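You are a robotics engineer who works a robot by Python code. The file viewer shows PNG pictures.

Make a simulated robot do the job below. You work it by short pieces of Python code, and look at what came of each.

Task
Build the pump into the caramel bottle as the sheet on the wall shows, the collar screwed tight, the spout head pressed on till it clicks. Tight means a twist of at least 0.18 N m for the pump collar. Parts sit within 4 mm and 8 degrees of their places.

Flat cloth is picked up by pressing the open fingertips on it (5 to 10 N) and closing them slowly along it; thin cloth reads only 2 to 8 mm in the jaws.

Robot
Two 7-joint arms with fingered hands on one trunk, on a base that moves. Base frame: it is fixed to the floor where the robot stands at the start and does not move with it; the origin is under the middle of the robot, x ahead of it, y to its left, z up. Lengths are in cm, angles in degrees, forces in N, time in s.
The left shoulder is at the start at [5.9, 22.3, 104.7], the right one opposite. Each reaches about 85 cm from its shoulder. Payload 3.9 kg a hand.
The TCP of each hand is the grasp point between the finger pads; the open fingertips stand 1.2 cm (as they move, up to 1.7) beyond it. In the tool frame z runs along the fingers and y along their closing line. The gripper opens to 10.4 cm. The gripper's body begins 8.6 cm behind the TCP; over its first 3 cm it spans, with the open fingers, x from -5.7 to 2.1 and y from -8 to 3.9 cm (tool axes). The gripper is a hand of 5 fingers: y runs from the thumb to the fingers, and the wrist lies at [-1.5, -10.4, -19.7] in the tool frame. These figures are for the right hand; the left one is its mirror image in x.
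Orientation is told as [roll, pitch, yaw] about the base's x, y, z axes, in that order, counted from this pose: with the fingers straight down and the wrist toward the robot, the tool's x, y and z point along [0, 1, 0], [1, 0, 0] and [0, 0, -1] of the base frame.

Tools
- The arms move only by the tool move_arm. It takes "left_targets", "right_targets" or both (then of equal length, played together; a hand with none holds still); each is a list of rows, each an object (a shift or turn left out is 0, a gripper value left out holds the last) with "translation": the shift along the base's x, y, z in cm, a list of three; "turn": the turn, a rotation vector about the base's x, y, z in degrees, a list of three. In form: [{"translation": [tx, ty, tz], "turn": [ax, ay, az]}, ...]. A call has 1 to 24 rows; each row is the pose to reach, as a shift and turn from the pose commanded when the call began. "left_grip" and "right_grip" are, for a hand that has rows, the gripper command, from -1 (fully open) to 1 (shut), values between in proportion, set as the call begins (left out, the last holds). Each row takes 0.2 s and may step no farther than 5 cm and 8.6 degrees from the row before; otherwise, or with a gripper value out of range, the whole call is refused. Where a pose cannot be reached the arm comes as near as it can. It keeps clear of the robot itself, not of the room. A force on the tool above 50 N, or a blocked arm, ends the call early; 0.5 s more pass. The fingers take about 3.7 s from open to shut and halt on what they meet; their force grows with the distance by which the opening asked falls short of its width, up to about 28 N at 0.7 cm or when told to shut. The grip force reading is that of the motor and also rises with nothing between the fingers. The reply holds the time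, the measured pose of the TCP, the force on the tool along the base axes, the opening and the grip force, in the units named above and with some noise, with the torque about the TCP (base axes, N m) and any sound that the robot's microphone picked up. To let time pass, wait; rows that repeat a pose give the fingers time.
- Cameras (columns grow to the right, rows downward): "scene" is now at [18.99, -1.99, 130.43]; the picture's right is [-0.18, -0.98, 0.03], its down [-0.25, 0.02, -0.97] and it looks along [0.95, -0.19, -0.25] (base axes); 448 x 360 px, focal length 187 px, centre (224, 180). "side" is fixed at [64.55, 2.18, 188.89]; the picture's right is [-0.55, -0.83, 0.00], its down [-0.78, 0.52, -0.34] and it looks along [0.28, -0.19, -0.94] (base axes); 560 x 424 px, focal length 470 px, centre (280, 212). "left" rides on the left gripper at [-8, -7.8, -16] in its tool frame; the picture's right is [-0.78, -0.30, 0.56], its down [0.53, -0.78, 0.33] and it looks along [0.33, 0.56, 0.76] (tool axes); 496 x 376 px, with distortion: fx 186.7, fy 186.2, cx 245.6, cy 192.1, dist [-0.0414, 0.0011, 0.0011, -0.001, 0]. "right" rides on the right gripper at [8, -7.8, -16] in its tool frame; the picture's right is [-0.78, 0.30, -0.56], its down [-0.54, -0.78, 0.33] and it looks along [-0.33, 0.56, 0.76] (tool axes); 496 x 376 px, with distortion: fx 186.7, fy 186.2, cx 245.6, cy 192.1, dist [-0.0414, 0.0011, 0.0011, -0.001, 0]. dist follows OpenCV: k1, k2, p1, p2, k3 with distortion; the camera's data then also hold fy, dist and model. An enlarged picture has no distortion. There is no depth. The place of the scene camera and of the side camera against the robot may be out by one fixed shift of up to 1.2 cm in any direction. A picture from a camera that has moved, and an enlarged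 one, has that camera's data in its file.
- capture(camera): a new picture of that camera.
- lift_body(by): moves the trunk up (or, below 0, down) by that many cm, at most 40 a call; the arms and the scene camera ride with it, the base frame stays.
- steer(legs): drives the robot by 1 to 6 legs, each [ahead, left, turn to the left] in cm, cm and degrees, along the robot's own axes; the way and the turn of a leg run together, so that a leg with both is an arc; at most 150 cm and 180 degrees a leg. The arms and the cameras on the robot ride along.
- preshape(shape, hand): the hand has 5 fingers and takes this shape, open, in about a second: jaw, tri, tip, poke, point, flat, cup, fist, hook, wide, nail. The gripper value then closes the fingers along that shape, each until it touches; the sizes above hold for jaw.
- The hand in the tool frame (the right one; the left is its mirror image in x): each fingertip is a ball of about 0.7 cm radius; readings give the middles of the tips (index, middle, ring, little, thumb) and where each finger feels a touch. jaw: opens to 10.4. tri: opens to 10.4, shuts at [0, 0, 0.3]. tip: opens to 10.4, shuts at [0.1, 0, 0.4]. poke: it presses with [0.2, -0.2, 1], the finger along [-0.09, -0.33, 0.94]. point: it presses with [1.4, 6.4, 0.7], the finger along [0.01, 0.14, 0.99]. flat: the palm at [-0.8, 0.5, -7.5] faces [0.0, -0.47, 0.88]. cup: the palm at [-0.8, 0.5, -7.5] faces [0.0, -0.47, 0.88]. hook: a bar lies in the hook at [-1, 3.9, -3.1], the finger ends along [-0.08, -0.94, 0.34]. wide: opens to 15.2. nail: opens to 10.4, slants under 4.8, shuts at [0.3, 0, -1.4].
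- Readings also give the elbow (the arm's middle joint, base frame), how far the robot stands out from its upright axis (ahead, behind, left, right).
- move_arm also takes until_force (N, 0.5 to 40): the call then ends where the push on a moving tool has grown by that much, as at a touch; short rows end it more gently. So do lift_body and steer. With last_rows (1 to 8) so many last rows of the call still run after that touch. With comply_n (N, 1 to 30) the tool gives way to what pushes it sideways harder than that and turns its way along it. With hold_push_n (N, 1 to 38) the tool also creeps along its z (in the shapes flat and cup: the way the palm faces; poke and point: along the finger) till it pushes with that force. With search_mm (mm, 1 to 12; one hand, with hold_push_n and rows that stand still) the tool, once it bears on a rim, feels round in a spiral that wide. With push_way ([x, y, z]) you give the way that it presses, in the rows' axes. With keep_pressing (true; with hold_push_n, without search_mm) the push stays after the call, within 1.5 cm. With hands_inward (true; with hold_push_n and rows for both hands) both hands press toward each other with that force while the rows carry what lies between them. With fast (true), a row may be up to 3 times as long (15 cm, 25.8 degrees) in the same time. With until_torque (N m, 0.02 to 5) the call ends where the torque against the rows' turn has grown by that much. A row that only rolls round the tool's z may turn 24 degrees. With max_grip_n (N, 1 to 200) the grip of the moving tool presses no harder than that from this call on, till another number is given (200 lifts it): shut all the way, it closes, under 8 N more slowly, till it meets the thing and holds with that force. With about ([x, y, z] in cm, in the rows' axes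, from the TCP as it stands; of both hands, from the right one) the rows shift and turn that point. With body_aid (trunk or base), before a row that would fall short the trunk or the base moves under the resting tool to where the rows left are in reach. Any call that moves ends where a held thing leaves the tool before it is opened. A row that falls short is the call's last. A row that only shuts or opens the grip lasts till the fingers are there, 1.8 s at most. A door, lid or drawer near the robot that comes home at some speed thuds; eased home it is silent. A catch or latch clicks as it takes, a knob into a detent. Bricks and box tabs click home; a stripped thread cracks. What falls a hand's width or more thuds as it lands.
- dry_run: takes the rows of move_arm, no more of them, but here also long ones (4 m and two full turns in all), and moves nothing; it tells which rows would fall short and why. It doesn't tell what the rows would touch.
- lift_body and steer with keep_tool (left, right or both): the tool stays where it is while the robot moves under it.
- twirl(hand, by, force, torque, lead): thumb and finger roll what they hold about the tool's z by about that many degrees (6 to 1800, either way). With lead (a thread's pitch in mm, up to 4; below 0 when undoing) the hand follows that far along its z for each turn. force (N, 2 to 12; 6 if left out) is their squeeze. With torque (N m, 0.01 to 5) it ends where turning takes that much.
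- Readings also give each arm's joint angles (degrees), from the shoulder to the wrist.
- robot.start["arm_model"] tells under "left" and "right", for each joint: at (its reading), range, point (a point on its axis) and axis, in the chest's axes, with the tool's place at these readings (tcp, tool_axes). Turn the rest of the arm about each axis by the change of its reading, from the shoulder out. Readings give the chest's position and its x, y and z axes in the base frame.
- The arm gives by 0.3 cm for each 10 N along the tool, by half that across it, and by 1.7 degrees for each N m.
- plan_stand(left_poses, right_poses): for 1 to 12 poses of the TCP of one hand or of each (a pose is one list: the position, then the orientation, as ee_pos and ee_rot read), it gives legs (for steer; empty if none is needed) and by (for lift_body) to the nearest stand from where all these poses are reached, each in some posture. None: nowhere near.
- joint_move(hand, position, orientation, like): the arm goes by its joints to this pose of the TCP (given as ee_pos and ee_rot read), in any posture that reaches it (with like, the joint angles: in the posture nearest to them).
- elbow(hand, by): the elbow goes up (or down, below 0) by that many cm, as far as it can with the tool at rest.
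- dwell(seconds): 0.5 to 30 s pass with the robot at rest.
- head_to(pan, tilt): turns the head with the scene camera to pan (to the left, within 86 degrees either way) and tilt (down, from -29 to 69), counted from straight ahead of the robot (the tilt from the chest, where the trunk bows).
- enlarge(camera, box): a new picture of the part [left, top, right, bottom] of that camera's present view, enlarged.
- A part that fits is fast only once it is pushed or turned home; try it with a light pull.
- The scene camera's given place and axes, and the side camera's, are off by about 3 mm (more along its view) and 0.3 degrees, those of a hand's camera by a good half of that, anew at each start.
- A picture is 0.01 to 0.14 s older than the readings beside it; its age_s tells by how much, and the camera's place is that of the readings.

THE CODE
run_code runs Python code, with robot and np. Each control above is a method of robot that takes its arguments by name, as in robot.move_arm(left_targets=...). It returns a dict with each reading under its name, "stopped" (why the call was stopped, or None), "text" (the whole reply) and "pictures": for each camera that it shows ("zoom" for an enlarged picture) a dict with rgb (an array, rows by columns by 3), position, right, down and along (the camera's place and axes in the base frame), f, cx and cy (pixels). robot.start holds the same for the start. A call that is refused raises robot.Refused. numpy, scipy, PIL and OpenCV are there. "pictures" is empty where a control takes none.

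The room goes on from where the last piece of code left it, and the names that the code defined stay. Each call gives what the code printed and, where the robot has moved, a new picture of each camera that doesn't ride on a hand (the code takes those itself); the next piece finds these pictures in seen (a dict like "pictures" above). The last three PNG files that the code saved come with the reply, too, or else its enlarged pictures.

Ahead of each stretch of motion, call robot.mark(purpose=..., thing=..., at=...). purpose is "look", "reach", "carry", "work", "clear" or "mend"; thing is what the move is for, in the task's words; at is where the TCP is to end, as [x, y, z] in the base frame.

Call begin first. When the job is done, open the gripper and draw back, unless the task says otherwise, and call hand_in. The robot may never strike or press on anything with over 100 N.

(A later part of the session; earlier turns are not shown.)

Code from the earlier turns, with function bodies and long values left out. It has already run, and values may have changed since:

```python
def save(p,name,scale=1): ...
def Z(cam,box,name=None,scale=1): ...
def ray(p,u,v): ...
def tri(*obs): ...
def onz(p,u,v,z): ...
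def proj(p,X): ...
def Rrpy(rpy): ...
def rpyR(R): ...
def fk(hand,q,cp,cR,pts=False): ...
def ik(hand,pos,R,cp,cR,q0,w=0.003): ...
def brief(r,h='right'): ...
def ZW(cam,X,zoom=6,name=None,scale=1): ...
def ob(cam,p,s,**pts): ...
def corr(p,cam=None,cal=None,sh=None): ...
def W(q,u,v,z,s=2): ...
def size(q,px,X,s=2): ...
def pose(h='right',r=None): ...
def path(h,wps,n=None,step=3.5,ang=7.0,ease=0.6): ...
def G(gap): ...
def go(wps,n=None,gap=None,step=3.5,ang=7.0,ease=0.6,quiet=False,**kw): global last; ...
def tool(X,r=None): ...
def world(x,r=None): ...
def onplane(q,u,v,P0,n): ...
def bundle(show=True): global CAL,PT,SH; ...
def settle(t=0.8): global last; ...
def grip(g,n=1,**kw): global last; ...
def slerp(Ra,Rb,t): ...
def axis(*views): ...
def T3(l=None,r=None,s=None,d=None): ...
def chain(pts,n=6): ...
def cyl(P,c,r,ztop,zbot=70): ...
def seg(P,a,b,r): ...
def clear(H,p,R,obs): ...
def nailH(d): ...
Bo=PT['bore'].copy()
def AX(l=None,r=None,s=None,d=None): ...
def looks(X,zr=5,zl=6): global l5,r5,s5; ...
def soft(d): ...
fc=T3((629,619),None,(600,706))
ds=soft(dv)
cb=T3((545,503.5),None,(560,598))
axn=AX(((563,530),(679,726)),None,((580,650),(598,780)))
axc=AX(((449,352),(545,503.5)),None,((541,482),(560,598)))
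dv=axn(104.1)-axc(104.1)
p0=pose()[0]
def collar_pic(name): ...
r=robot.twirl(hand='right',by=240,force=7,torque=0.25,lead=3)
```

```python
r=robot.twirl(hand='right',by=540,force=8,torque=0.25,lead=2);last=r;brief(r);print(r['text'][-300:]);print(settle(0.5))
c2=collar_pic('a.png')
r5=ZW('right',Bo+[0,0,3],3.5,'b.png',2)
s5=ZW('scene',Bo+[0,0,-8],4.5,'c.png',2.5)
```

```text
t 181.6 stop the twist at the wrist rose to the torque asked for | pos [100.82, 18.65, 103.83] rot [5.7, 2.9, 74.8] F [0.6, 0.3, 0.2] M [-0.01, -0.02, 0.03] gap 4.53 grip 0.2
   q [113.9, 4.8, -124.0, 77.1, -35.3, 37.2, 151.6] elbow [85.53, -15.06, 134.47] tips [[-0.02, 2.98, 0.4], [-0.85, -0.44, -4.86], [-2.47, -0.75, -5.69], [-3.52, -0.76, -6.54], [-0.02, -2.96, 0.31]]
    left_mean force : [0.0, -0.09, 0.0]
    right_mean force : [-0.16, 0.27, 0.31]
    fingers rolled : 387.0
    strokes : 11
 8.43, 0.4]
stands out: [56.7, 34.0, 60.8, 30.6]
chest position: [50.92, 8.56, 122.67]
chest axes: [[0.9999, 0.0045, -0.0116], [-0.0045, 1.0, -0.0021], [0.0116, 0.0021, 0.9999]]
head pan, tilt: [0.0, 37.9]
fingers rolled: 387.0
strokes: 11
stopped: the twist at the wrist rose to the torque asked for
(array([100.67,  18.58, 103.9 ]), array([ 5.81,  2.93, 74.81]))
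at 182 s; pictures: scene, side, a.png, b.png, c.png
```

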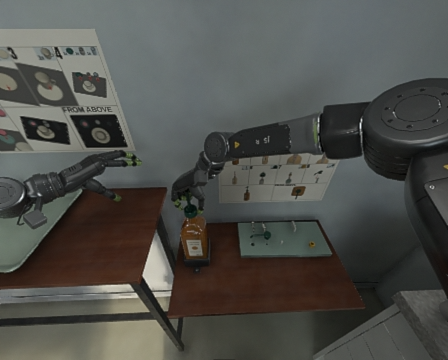

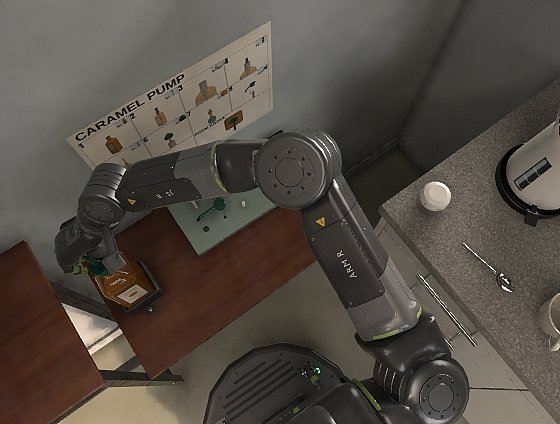

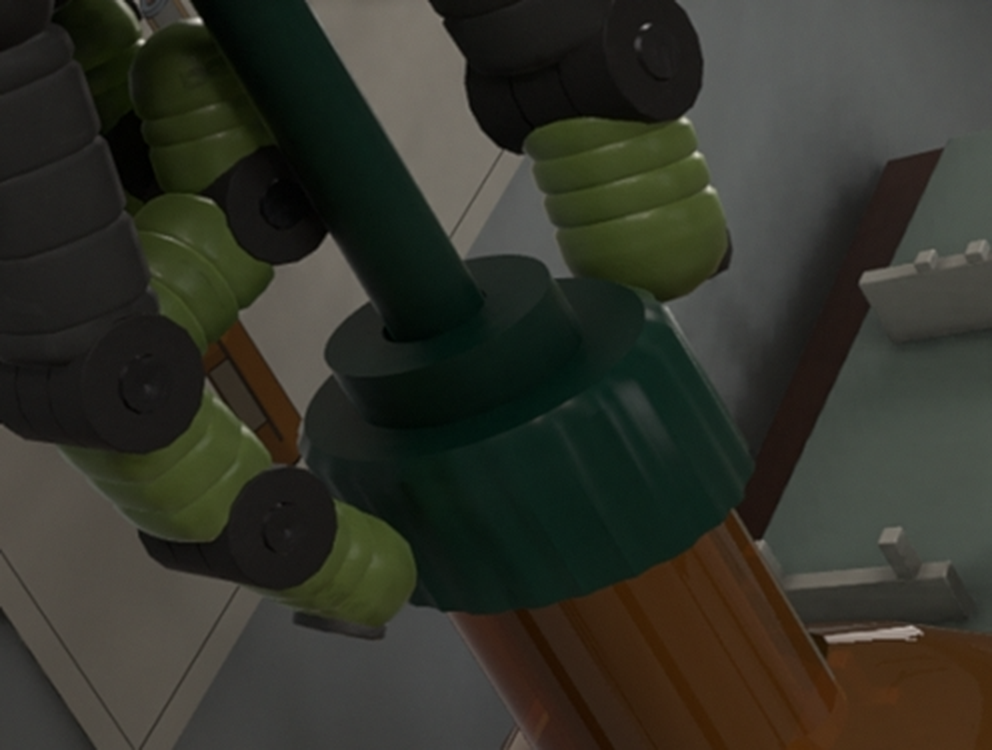

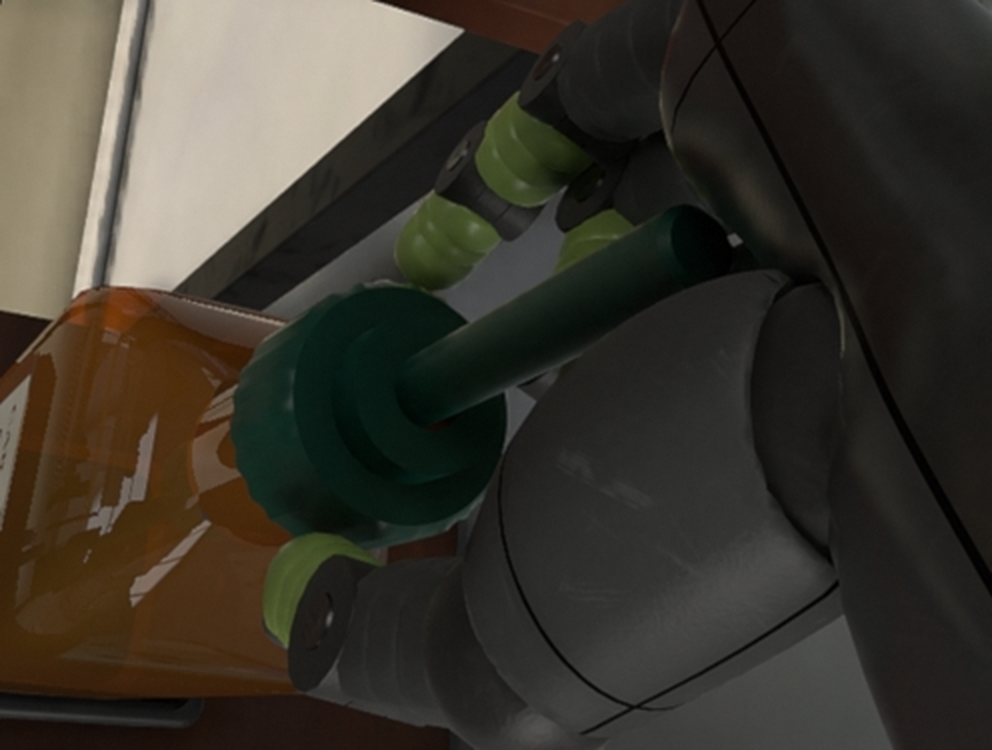

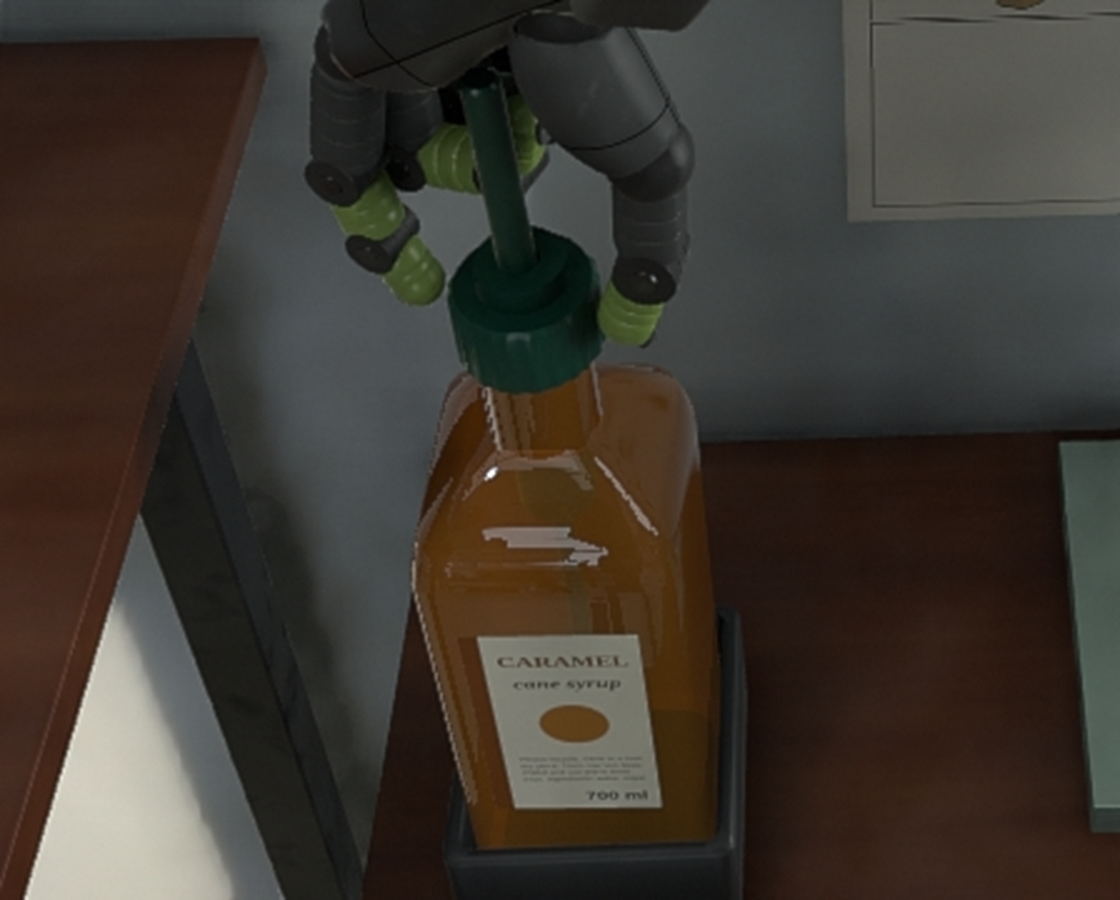

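```python
r=grip(1,max_grip_n=24)
p0,R_=pose()
ab=np.r_[Bo[:2]+[0.1,0.05]-p0[:2],0];print(ab)
ab=R_@[0.02,-0.15,0.35]
rows=[{'translation':[0,0,0],'turn':[0,0,-1.2*(i+1)]} for i in range(12)]
r=robot.move_arm(right_targets=rows,about=[float(x) for x in ab],until_torque=0.22);last=r;brief(r)
c3=collar_pic('a.png')
r5=ZW('right',Bo+[0,0,3],3.5,'b.png',2)
```

```text
t 183.3 stop None | pos [100.84, 18.63, 103.88] rot [5.7, 2.9, 74.8] F [1.2, -0.2, 1.2] M [-0.03, 0.0, -0.02] gap 3.15 grip 24.1
   q [113.9, 4.8, -124.0, 77.1, -35.3, 37.3, 151.7] elbow [85.53, -15.06, 134.47] tips [[0.15, 2.24, 0.4], [-0.78, -0.44, -5.48], [-2.56, -0.72, -6.17], [-3.61, -0.73, -6.8], [0.01, -2.37, 0.32]]
    left_mean force : [-0.12, -0.11, 0.11]
    right_mean force : [-0.15, 0.01, 0.4]
    right_touch : [[0.16, 1.72, 0.33], None, None, None, [-0.03, -2.02, 0.29]]
    right joints allow a turn about the tool's z of : [20.0, -60.0]
[ 0.06 -0.09  0.  ]
t 186.7 stop stopped in row 11 (right hand): the torque grew by the amount asked; the commanded pose is now the measured one | pos [100.6, 18.73, 103.95] rot [5.9, 3.1, 64.9] F [-0.6, -0.9, 1.6] M [-0.01, 0.02, 0.33] gap 3.07 grip 24.0
   q [119.2, 2.8, -129.9, 81.9, -34.6, 29.4, 163.6] elbow [83.92, -13.92, 137.42] tips [[0.15, 2.24, 0.4], [-0.76, -0.26, -5.79], [-2.43, -0.5, -6.47], [-3.76, -0.59, -6.97], [-0.18, -2.44, 0.22]]
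    right_touch : [[-0.06, 1.87, 0.41], [-0.08, -0.18, -4.01], None, None, [-0.19, -1.9, 0.3]]
    right joints allow a turn about the tool's z of : [10.0, -70.0]
    stopped in row 11 (right hand) : the torque grew by the amount asked; the commanded pose is now the measured one
at 187 s; pictures: scene, side, a.png, b.png
```

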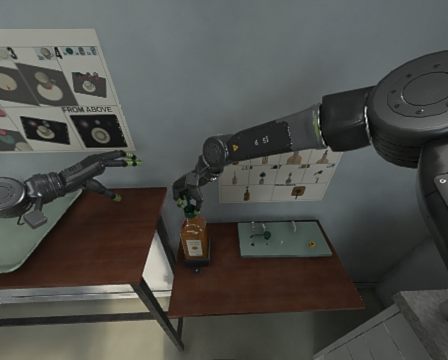

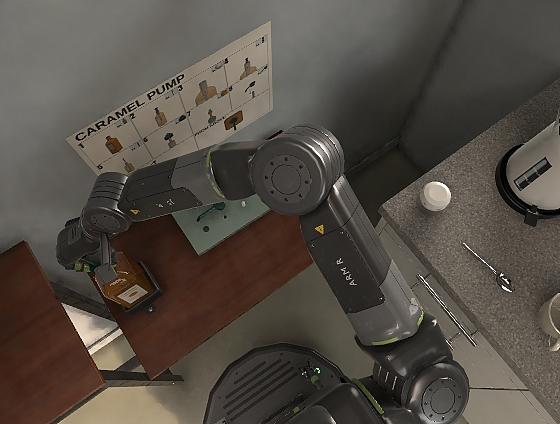

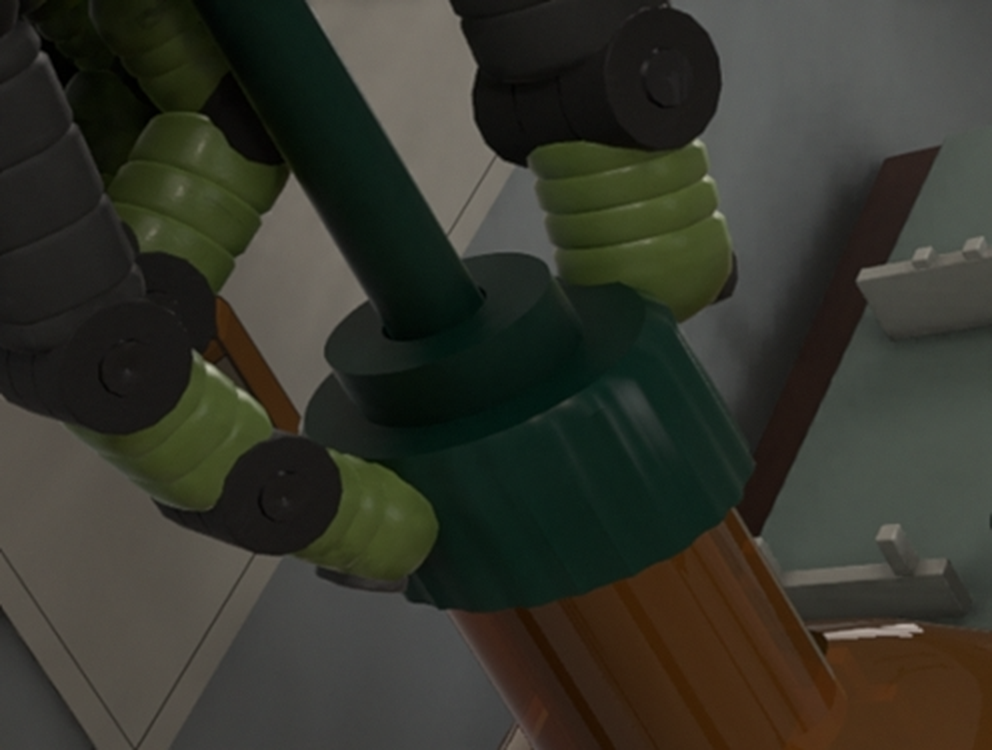

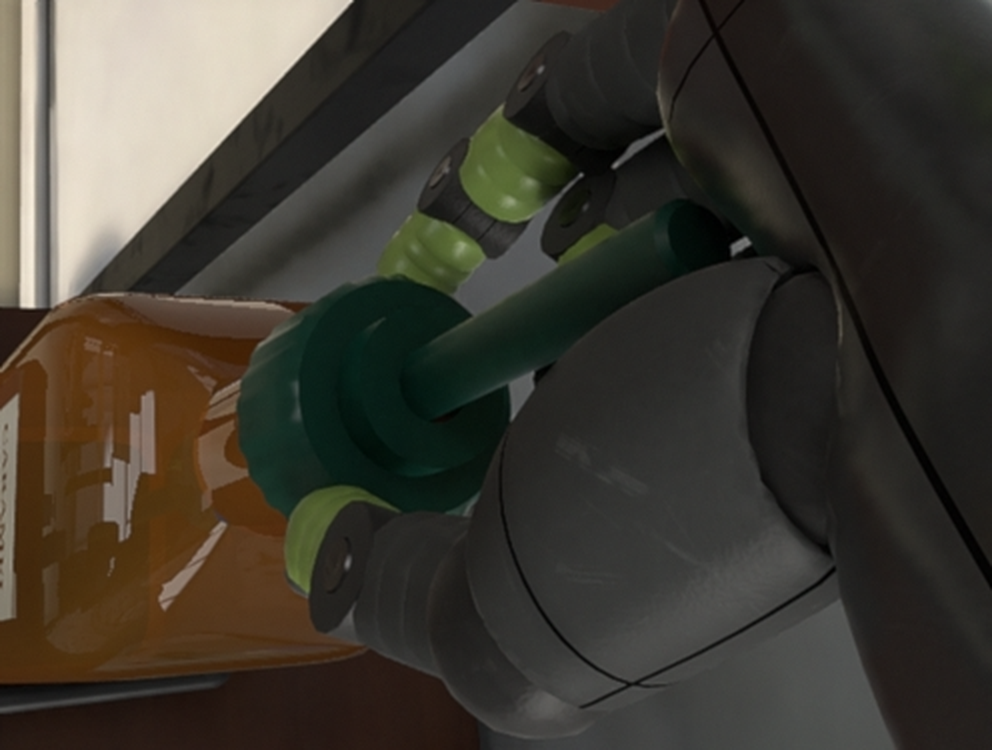

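```python
robot.mark(purpose='clear',thing='pump collar',at=[101,18.5,114])
r=grip(G(4.7));settle(0.3)
p0,Rs=pose();rotr=[7,0,78];Rr_=Rrpy(rotr)
Rc_=PT['ring'].copy();Rc_[2]=79.68+0.97
Pr=Rc_-Rr_@[0.0,-0.1,0.42]
robot.mark(purpose='reach',thing='yellow ring',at=[float(x) for x in Pr])
sh=-Rs[:,0]*0.35;sh[2]=0
rows=path('right',[(p0+sh+[0,0,1.0],Rs),(p0+sh*1.5+[0,0,8.5],slerp(Rs,Rr_,.5)),([101.8,13.5,115],Rr_),([103,-4,107],Rr_),([104.1,-22.5,92],Rr_),(Pr+[0,0,2.6],Rr_)],23,ease=0.95)
print([np.round(x['translation'],1).tolist() for x in rows[:9]])
d=robot.dry_run(right_targets=rows);print(d['text'])
```

```text
t 188.3 stop None | pos [100.61, 18.73, 103.93] rot [5.8, 3.2, 64.2] F [-0.2, 0.1, -0.4] M [0.0, 0.01, -0.03] gap 4.77 grip 0.1
   q [119.5, 2.7, -130.4, 82.2, -34.5, 28.7, 164.3] elbow [84.12, -13.79, 137.21] tips [[0.08, 3.07, 0.46], [-0.72, -0.3, -4.74], [-2.51, -0.59, -5.68], [-3.7, -0.79, -6.37], [0.08, -3.25, 0.34]]
    left_mean force : [0.07, 0.02, 0.02]
    right_mean force : [0.11, -0.02, 0.46]
    right joints allow a turn about the tool's z of : [10.0, -70.0]
[[0.2, -0.1, 0.5], [0.3, -0.2, 1.6], [0.4, -0.2, 3.3], [0.4, -0.2, 5.6], [0.5, -0.2, 8.4], [0.8, -2.4, 10.4], [1.2, -5.8, 11.1], [1.5, -9.5, 10.3], [1.7, -13.2, 8.8]]
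every row is in reach
right fingertips at the last pose, as now bent (base frame): [[104.8, -21.8, 83.3], [105.5, -25.4, 88.4], [107.2, -26.1, 89.1], [108.4, -26.6, 89.5], [103.5, -28.0, 83.4]]
at 188 s; pictures: scene, side
```

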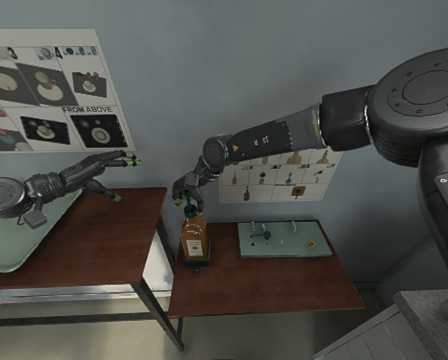

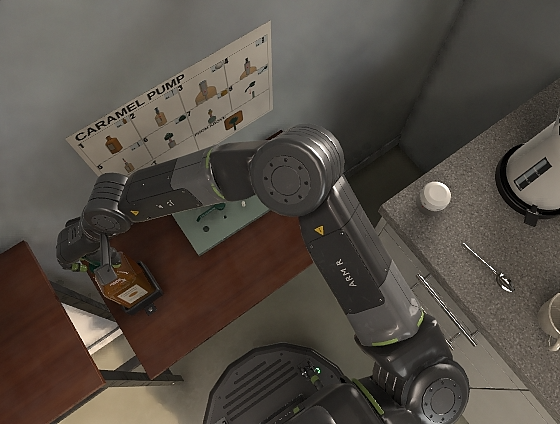

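```python
r=robot.move_arm(right_targets=rows);last=r;brief(r);print(settle(),Pr)
lT=ZW('left',Bo+[0,0,5],5);sT=ZW('scene',Bo+[0,0,5],6);dT=ZW('side',Bo+[0,0,5],6)
dB=ZW('side',[98.5,18.5,91],6);sB=ZW('scene',[98.5,18.5,91],6);dH=ZW('side',[107.7,-5,81],6)
looks(Rc_+[0,0,1],5,6)
```

```text
t 193.3 stop None | pos [104.26, -25.02, 83.9] rot [7.1, -0.2, 78.3] F [-0.3, -0.5, 0.2] M [0.03, 0.0, 0.0] gap 4.77 grip 0.1
   q [80.8, 44.3, -116.3, 49.8, -30.1, 64.0, 86.3] elbow [79.13, -35.45, 117.76] tips [[0.08, 3.07, 0.46], [-0.72, -0.3, -4.74], [-2.5, -0.72, -5.57], [-3.71, -0.79, -6.16], [0.08, -3.25, 0.34]]
    right joints allow a turn about the tool's z of : [50.0, -20.0]
(array([104.03, -24.96,  83.96]), array([ 7.13, -0.13, 78.27])) [104.25 -24.79  81.07]
at 193 s; pictures: scene, side, a.png, b.png, c.png
```

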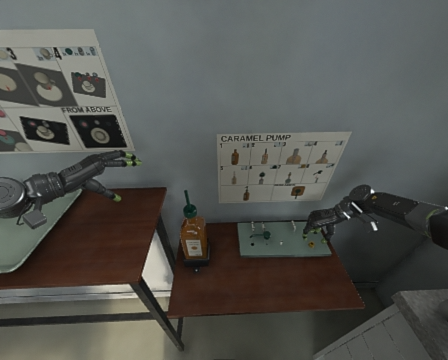

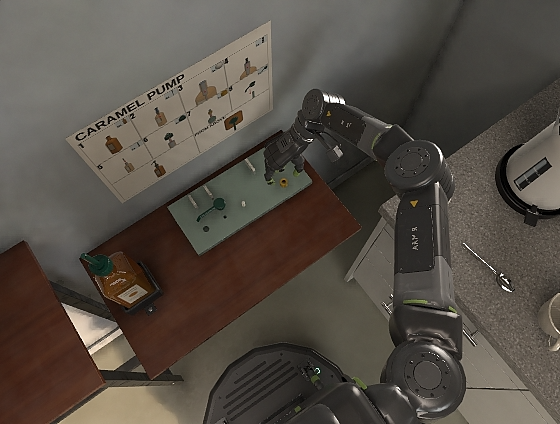

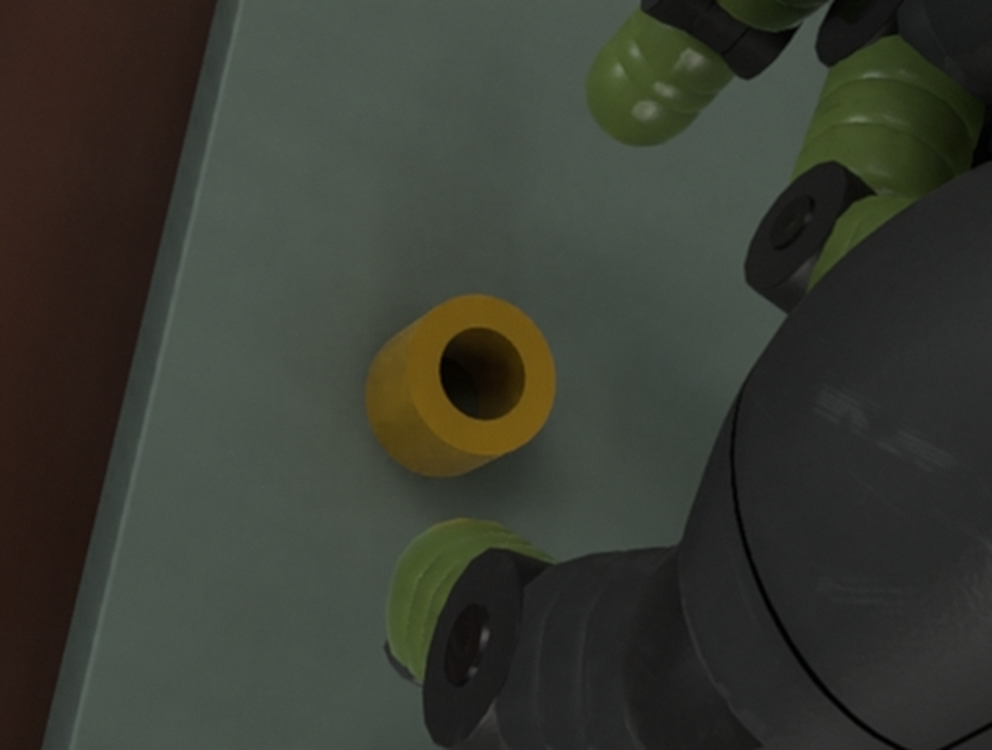

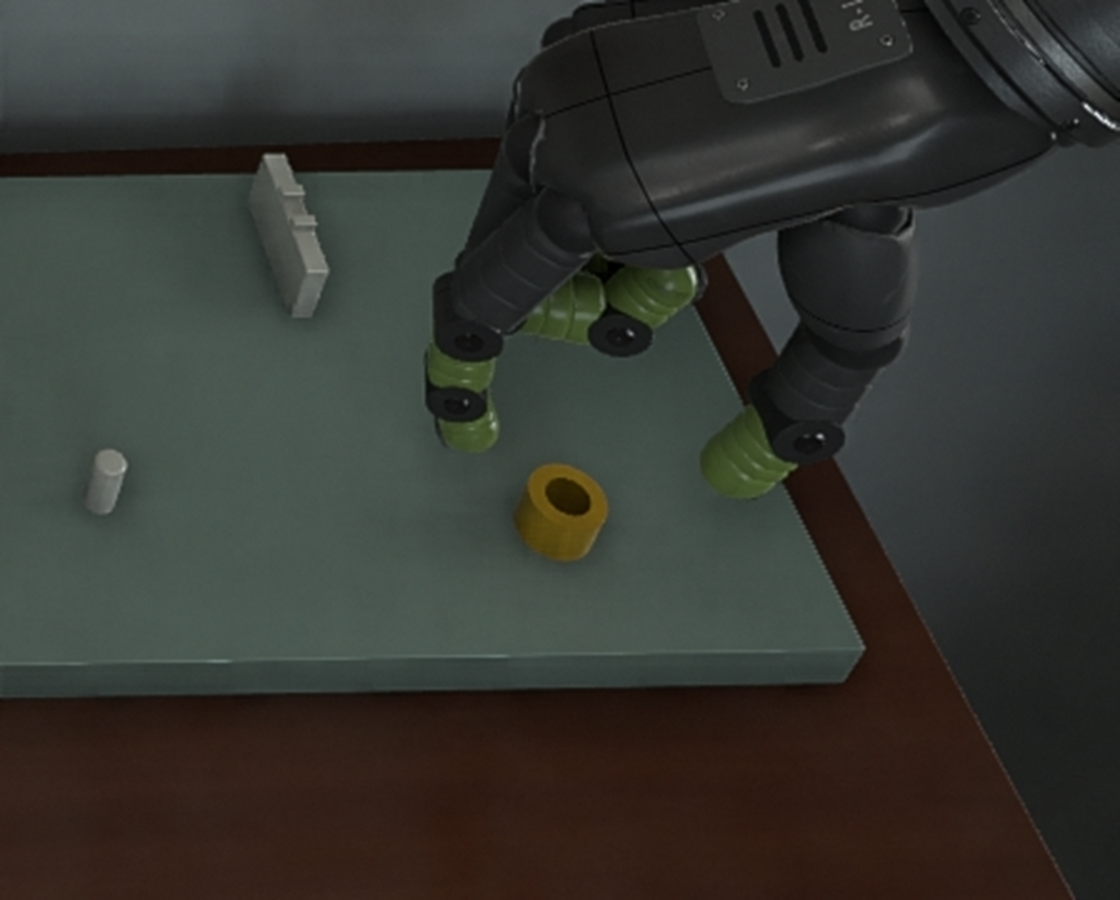

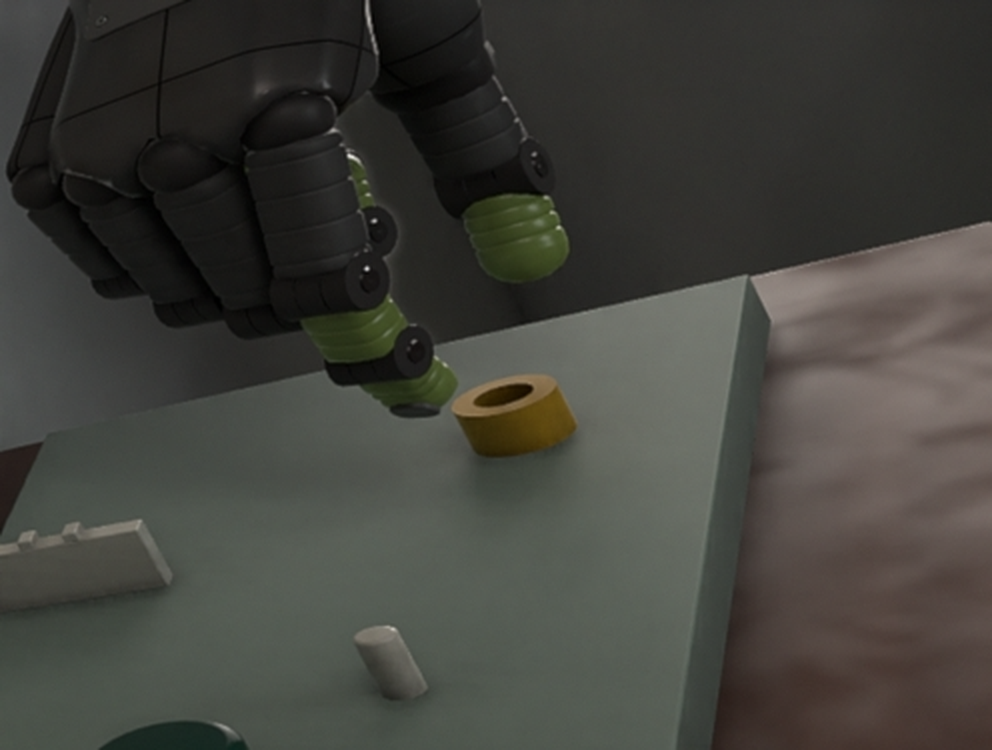

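```python
top=T3((503,395),(482,374),(568,496))
i_=T3((417,385),(642,92),(471,427));t_=T3((519,250),(457,588),(736,464))
dv=np.r_[top[:2],top[2]-0.45]-(i_+t_)/2;print(dv)
p0=pose()[0];tg=p0+dv;ds=soft(dv)
r=go([(p0+[ds[0],ds[1],-0.8],None),(p0+ds,None)],n=5,gap=2.9);print(settle(0.3),tg)
e=pose()[1].T@(pose()[0]-tg);print('err tool',e)
if abs(e[0])<0.2 and e[2]>-0.16:
    r=grip(1,n=1,max_grip_n=7);print(settle(0.5))
looks(Rc_+[0,0,0.5],5,6)
```

```text
[104.19 -24.98  81.09] [0.06 0.05 0.08] tool [-0.52  0.    2.82]
    [104.67 -22.02  83.51] [0.1  0.04 0.11] tool [-0.09  3.    0.45]
    [103.39 -28.01  83.76] [0.14 0.13 0.05] tool [-0.02 -3.12  0.19]
[ 0.16  0.04 -3.  ]
t 194.7 stop None | pos [104.2, -24.97, 80.76] rot [7.1, -0.2, 78.2] F [-0.6, 0.5, 1.9] M [0.0, -0.02, 0.0] gap 2.99 grip 0.1
   q [76.0, 41.2, -114.8, 43.5, -28.8, 64.4, 82.8] elbow [79.78, -34.14, 115.43] tips [[0.03, 2.14, 0.44], [-0.82, -0.25, -4.75], [-2.49, -0.73, -5.53], [-3.6, -0.77, -6.27], [-0.03, -2.23, 0.23]]
    right_touch : [None, None, None, None, [-0.51, -2.36, 1.1]]
    right joints allow a turn about the tool's z of : [50.0, -20.0]
(array([104.22, -24.92,  80.78]), array([ 7.06, -0.15, 78.24])) [104.19 -24.92  80.96]
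err tool [-0.06  0.01  0.18]
t 197.1 stop None | pos [104.19, -24.77, 80.74] rot [7.1, -0.1, 78.3] F [0.4, 0.3, 0.0] M [-0.01, 0.01, 0.0] gap 1.61 grip 7.0
   q [76.1, 41.3, -114.8, 43.9, -28.9, 64.2, 83.0] elbow [79.79, -34.35, 115.2] tips [[0.12, 1.32, 0.39], [-0.83, -0.29, -5.78], [-2.51, -0.56, -6.41], [-3.62, -0.72, -7.07], [-0.02, -1.48, 0.16]]
    left_mean force : [0.24, 0.13, -0.18]
    right_mean force : [0.21, -0.4, 1.15]
    right_touch : [[0.18, 0.8, 0.41], None, None, None, [0.01, -1.01, 0.3]]
    right joints allow a turn about the tool's z of : [50.0, -20.0]
(array([104.15, -24.82,  80.91]), array([ 7.18, -0.09, 78.41]))
at 197 s; pictures: scene, side, a.png, b.png, c.png
```

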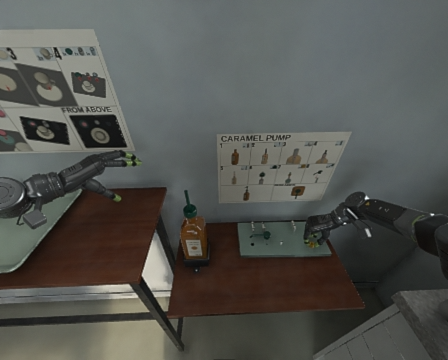

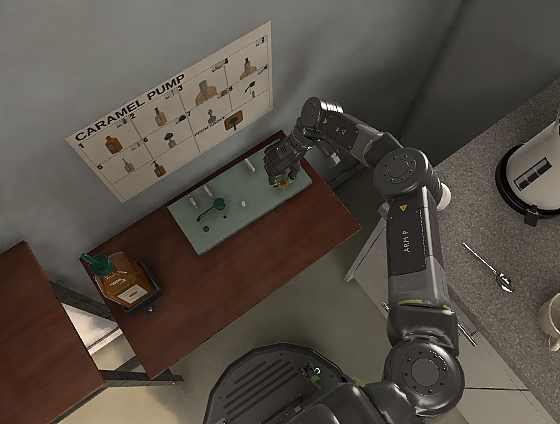

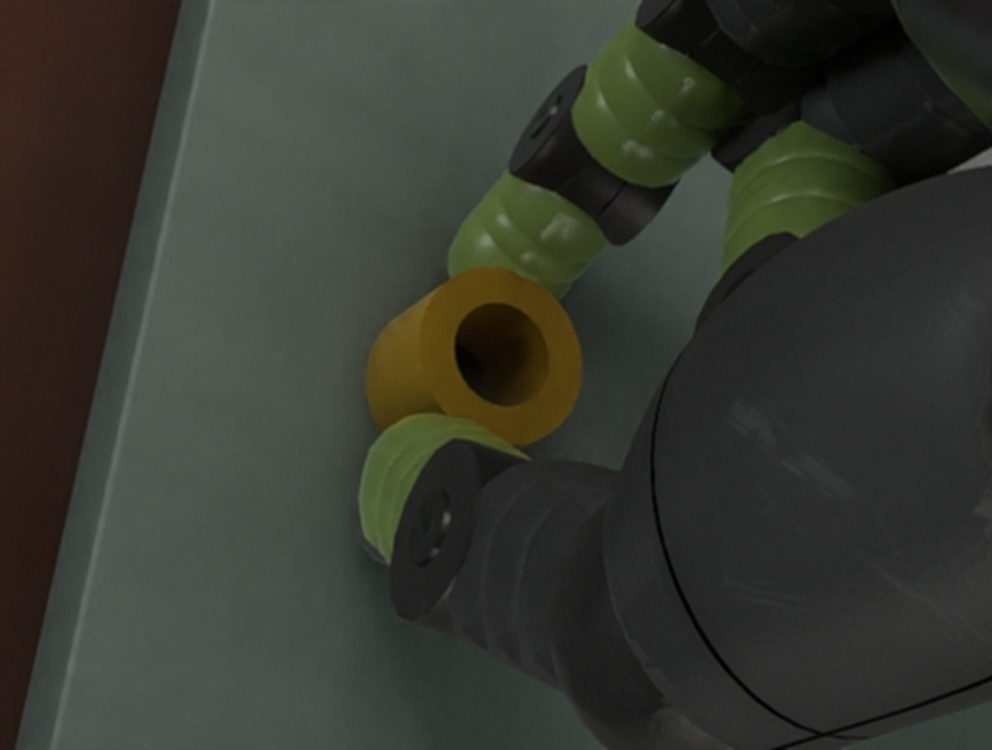

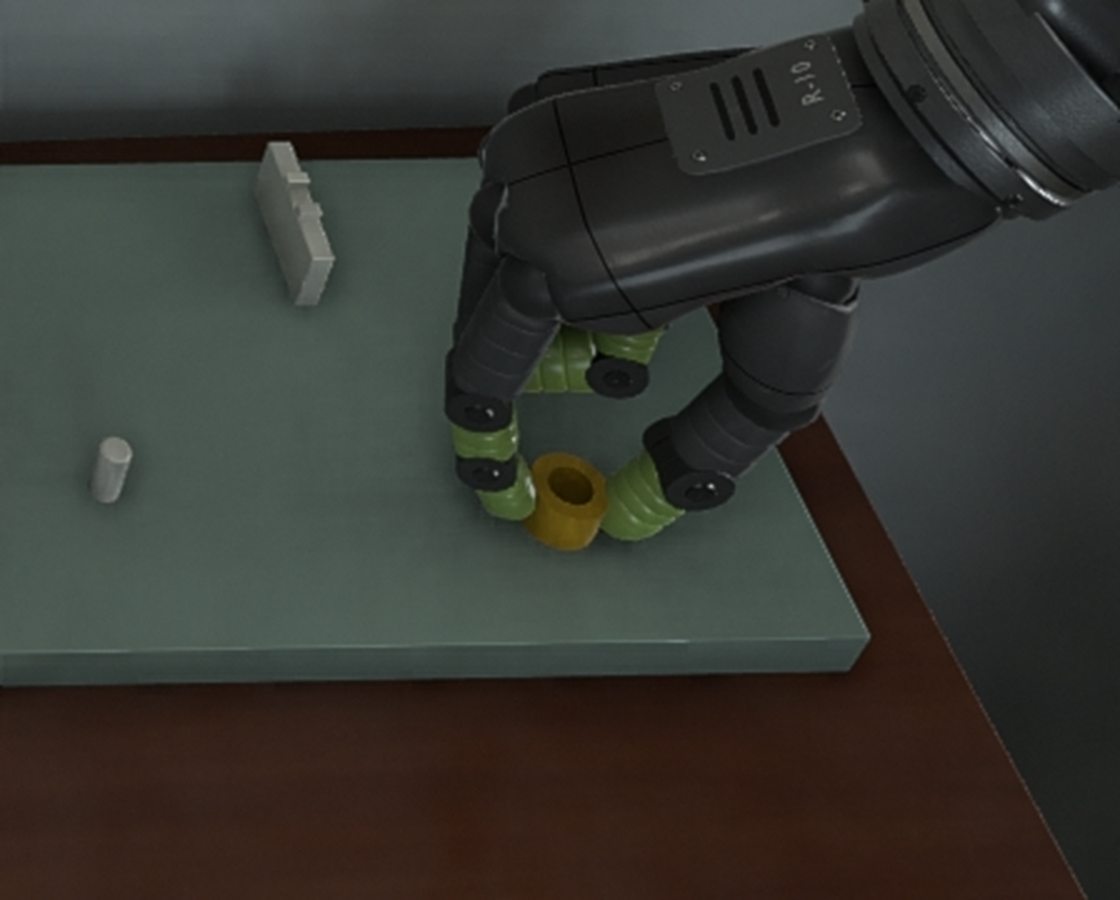

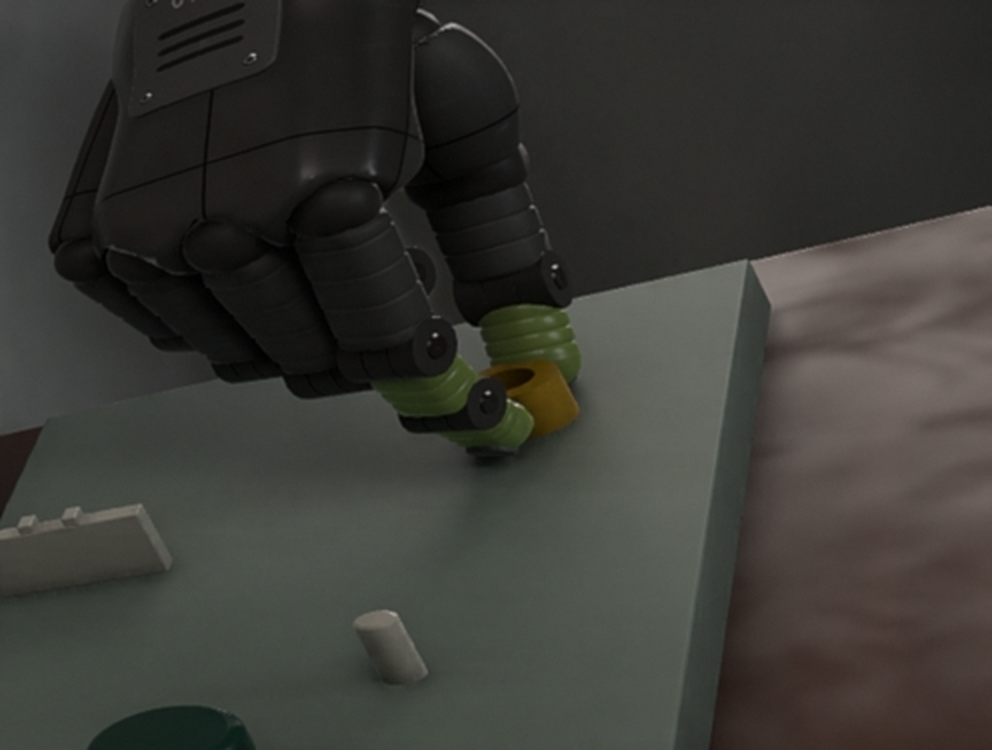

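```python
rt=tool(T3((505,380),(502,355),(571,486)))
save(lT,'a.png',2);save(sT,'b.png',2.5);save(dT,'c.png',2)
```

```text
[104.17 -24.89  81.1 ] [0.05 0.05 0.08] tool [-0.   -0.07 -0.2 ]
at 197 s; pictures: a.png, b.png, c.png
```

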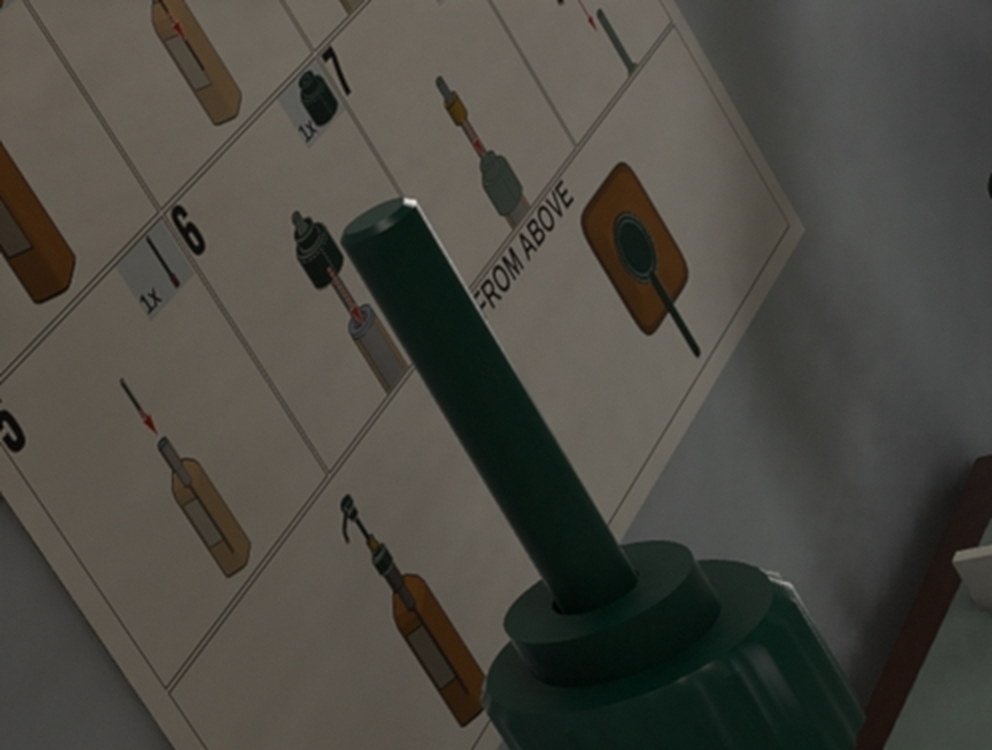

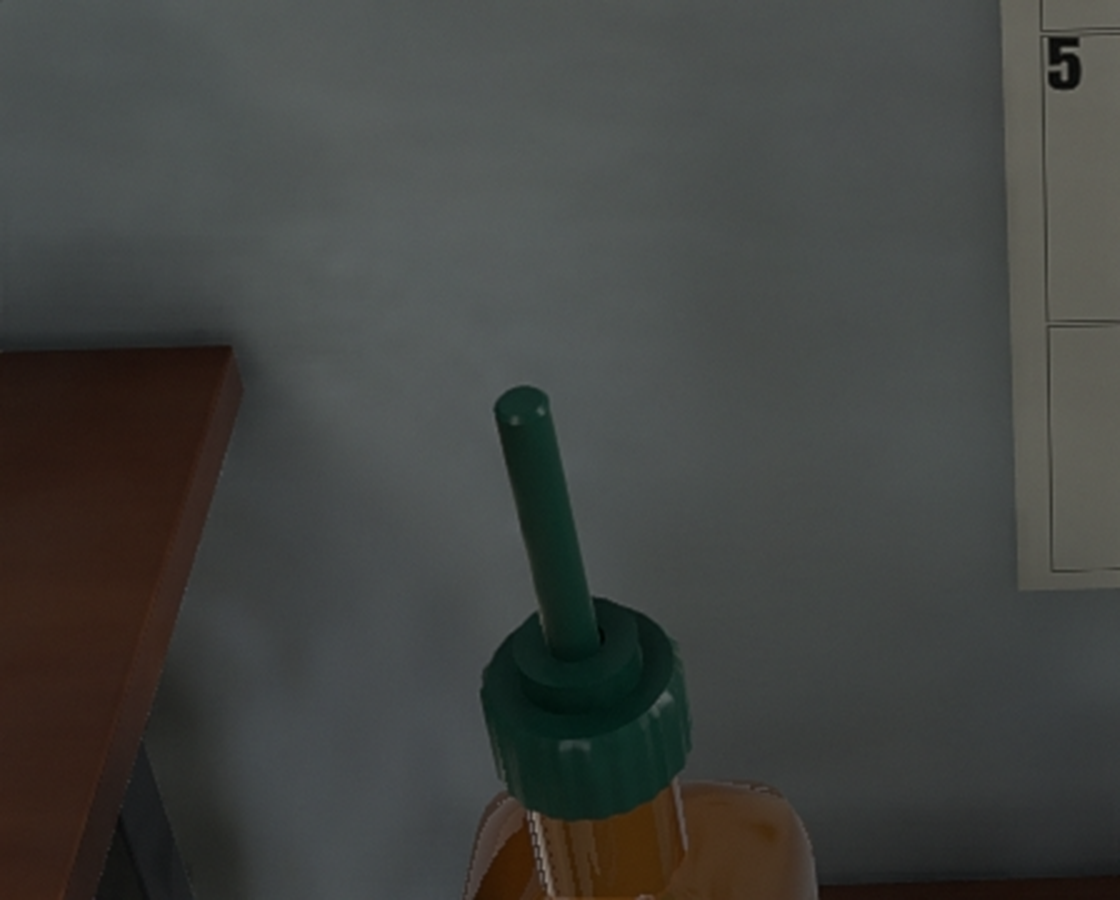

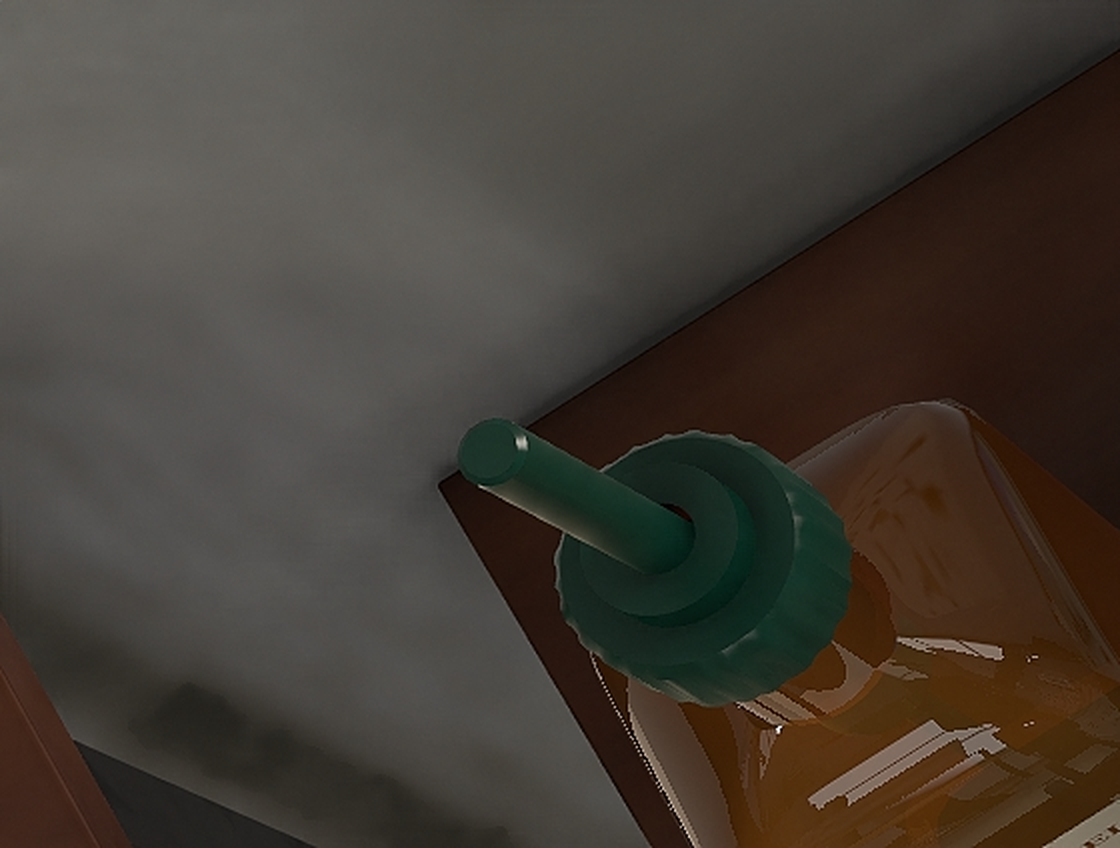

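```python
ST,e=tri((corr(lT,'left'),375/2,215/2),(corr(sT,'scene'),522/2.5,402/2.5),(corr(dT,'side'),491/2,451/2));print(ST,e)
CT,e=tri((corr(lT,'left'),598/2,592/2),(corr(sT,'scene'),575/2.5,640/2.5),(corr(dT,'side'),659/2,540/2));print(CT,e)
p0,Rs=pose();rotr2=[7,0,82];R2=Rrpy(rotr2)
Pe=ST+[-0.05,-0.1,1.4+0.7]-R2@rt
robot.mark(purpose='carry',thing='yellow ring',at=[float(x) for x in CT+[0,0,1.25]])
rows=path('right',[(p0+[0,0,3],Rs),([103.7,-18,97],Rs),([102.5,-1,111],R2),([101.2,13,114.3],R2),(Pe,R2)],23,ease=0.95)
d=robot.dry_run(right_targets=rows);print(d['text'])
if 'every row is in reach' in d['text']:
    r=robot.move_arm(right_targets=rows);last=r;brief(r);print(settle(),Pe)
    looks(ST+[0,0,0.7],6,6)
```

```text
[100.59  18.63 111.4 ] [0.01 0.02 0.03]
[100.79  18.5  105.02] [0.02 0.02 0.02]
every row is in reach
right fingertips at the last pose, as now bent (base frame): [[100.7, 19.9, 112.7], [102.0, 18.1, 118.8], [103.7, 17.5, 119.3], [104.9, 17.3, 119.6], [100.4, 17.1, 112.9]]
t 202.7 stop None | pos [100.72, 18.47, 112.88] rot [6.9, -0.1, 81.9] F [0.2, 1.2, -0.9] M [-0.01, -0.01, -0.03] gap 1.5 grip 7.3
   q [117.7, 7.5, -116.0, 71.7, -29.8, 50.8, 143.6] elbow [84.4, -16.4, 136.91] tips [[0.12, 1.32, 0.39], [-0.79, -0.19, -5.71], [-2.53, -0.41, -6.53], [-3.7, -0.52, -6.97], [0.09, -1.47, 0.28]]
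    right_touch : [[0.11, 0.83, 0.38], None, None, None, [0.1, -0.9, 0.29]]
    right joints allow a turn about the tool's z of : [40.0, -50.0]
(array([100.6 ,  18.32, 113.03]), array([ 6.79, -0.16, 81.86])) [100.52  18.6  113.31]
at 203 s; pictures: scene, side, a.png, b.png, c.png
```

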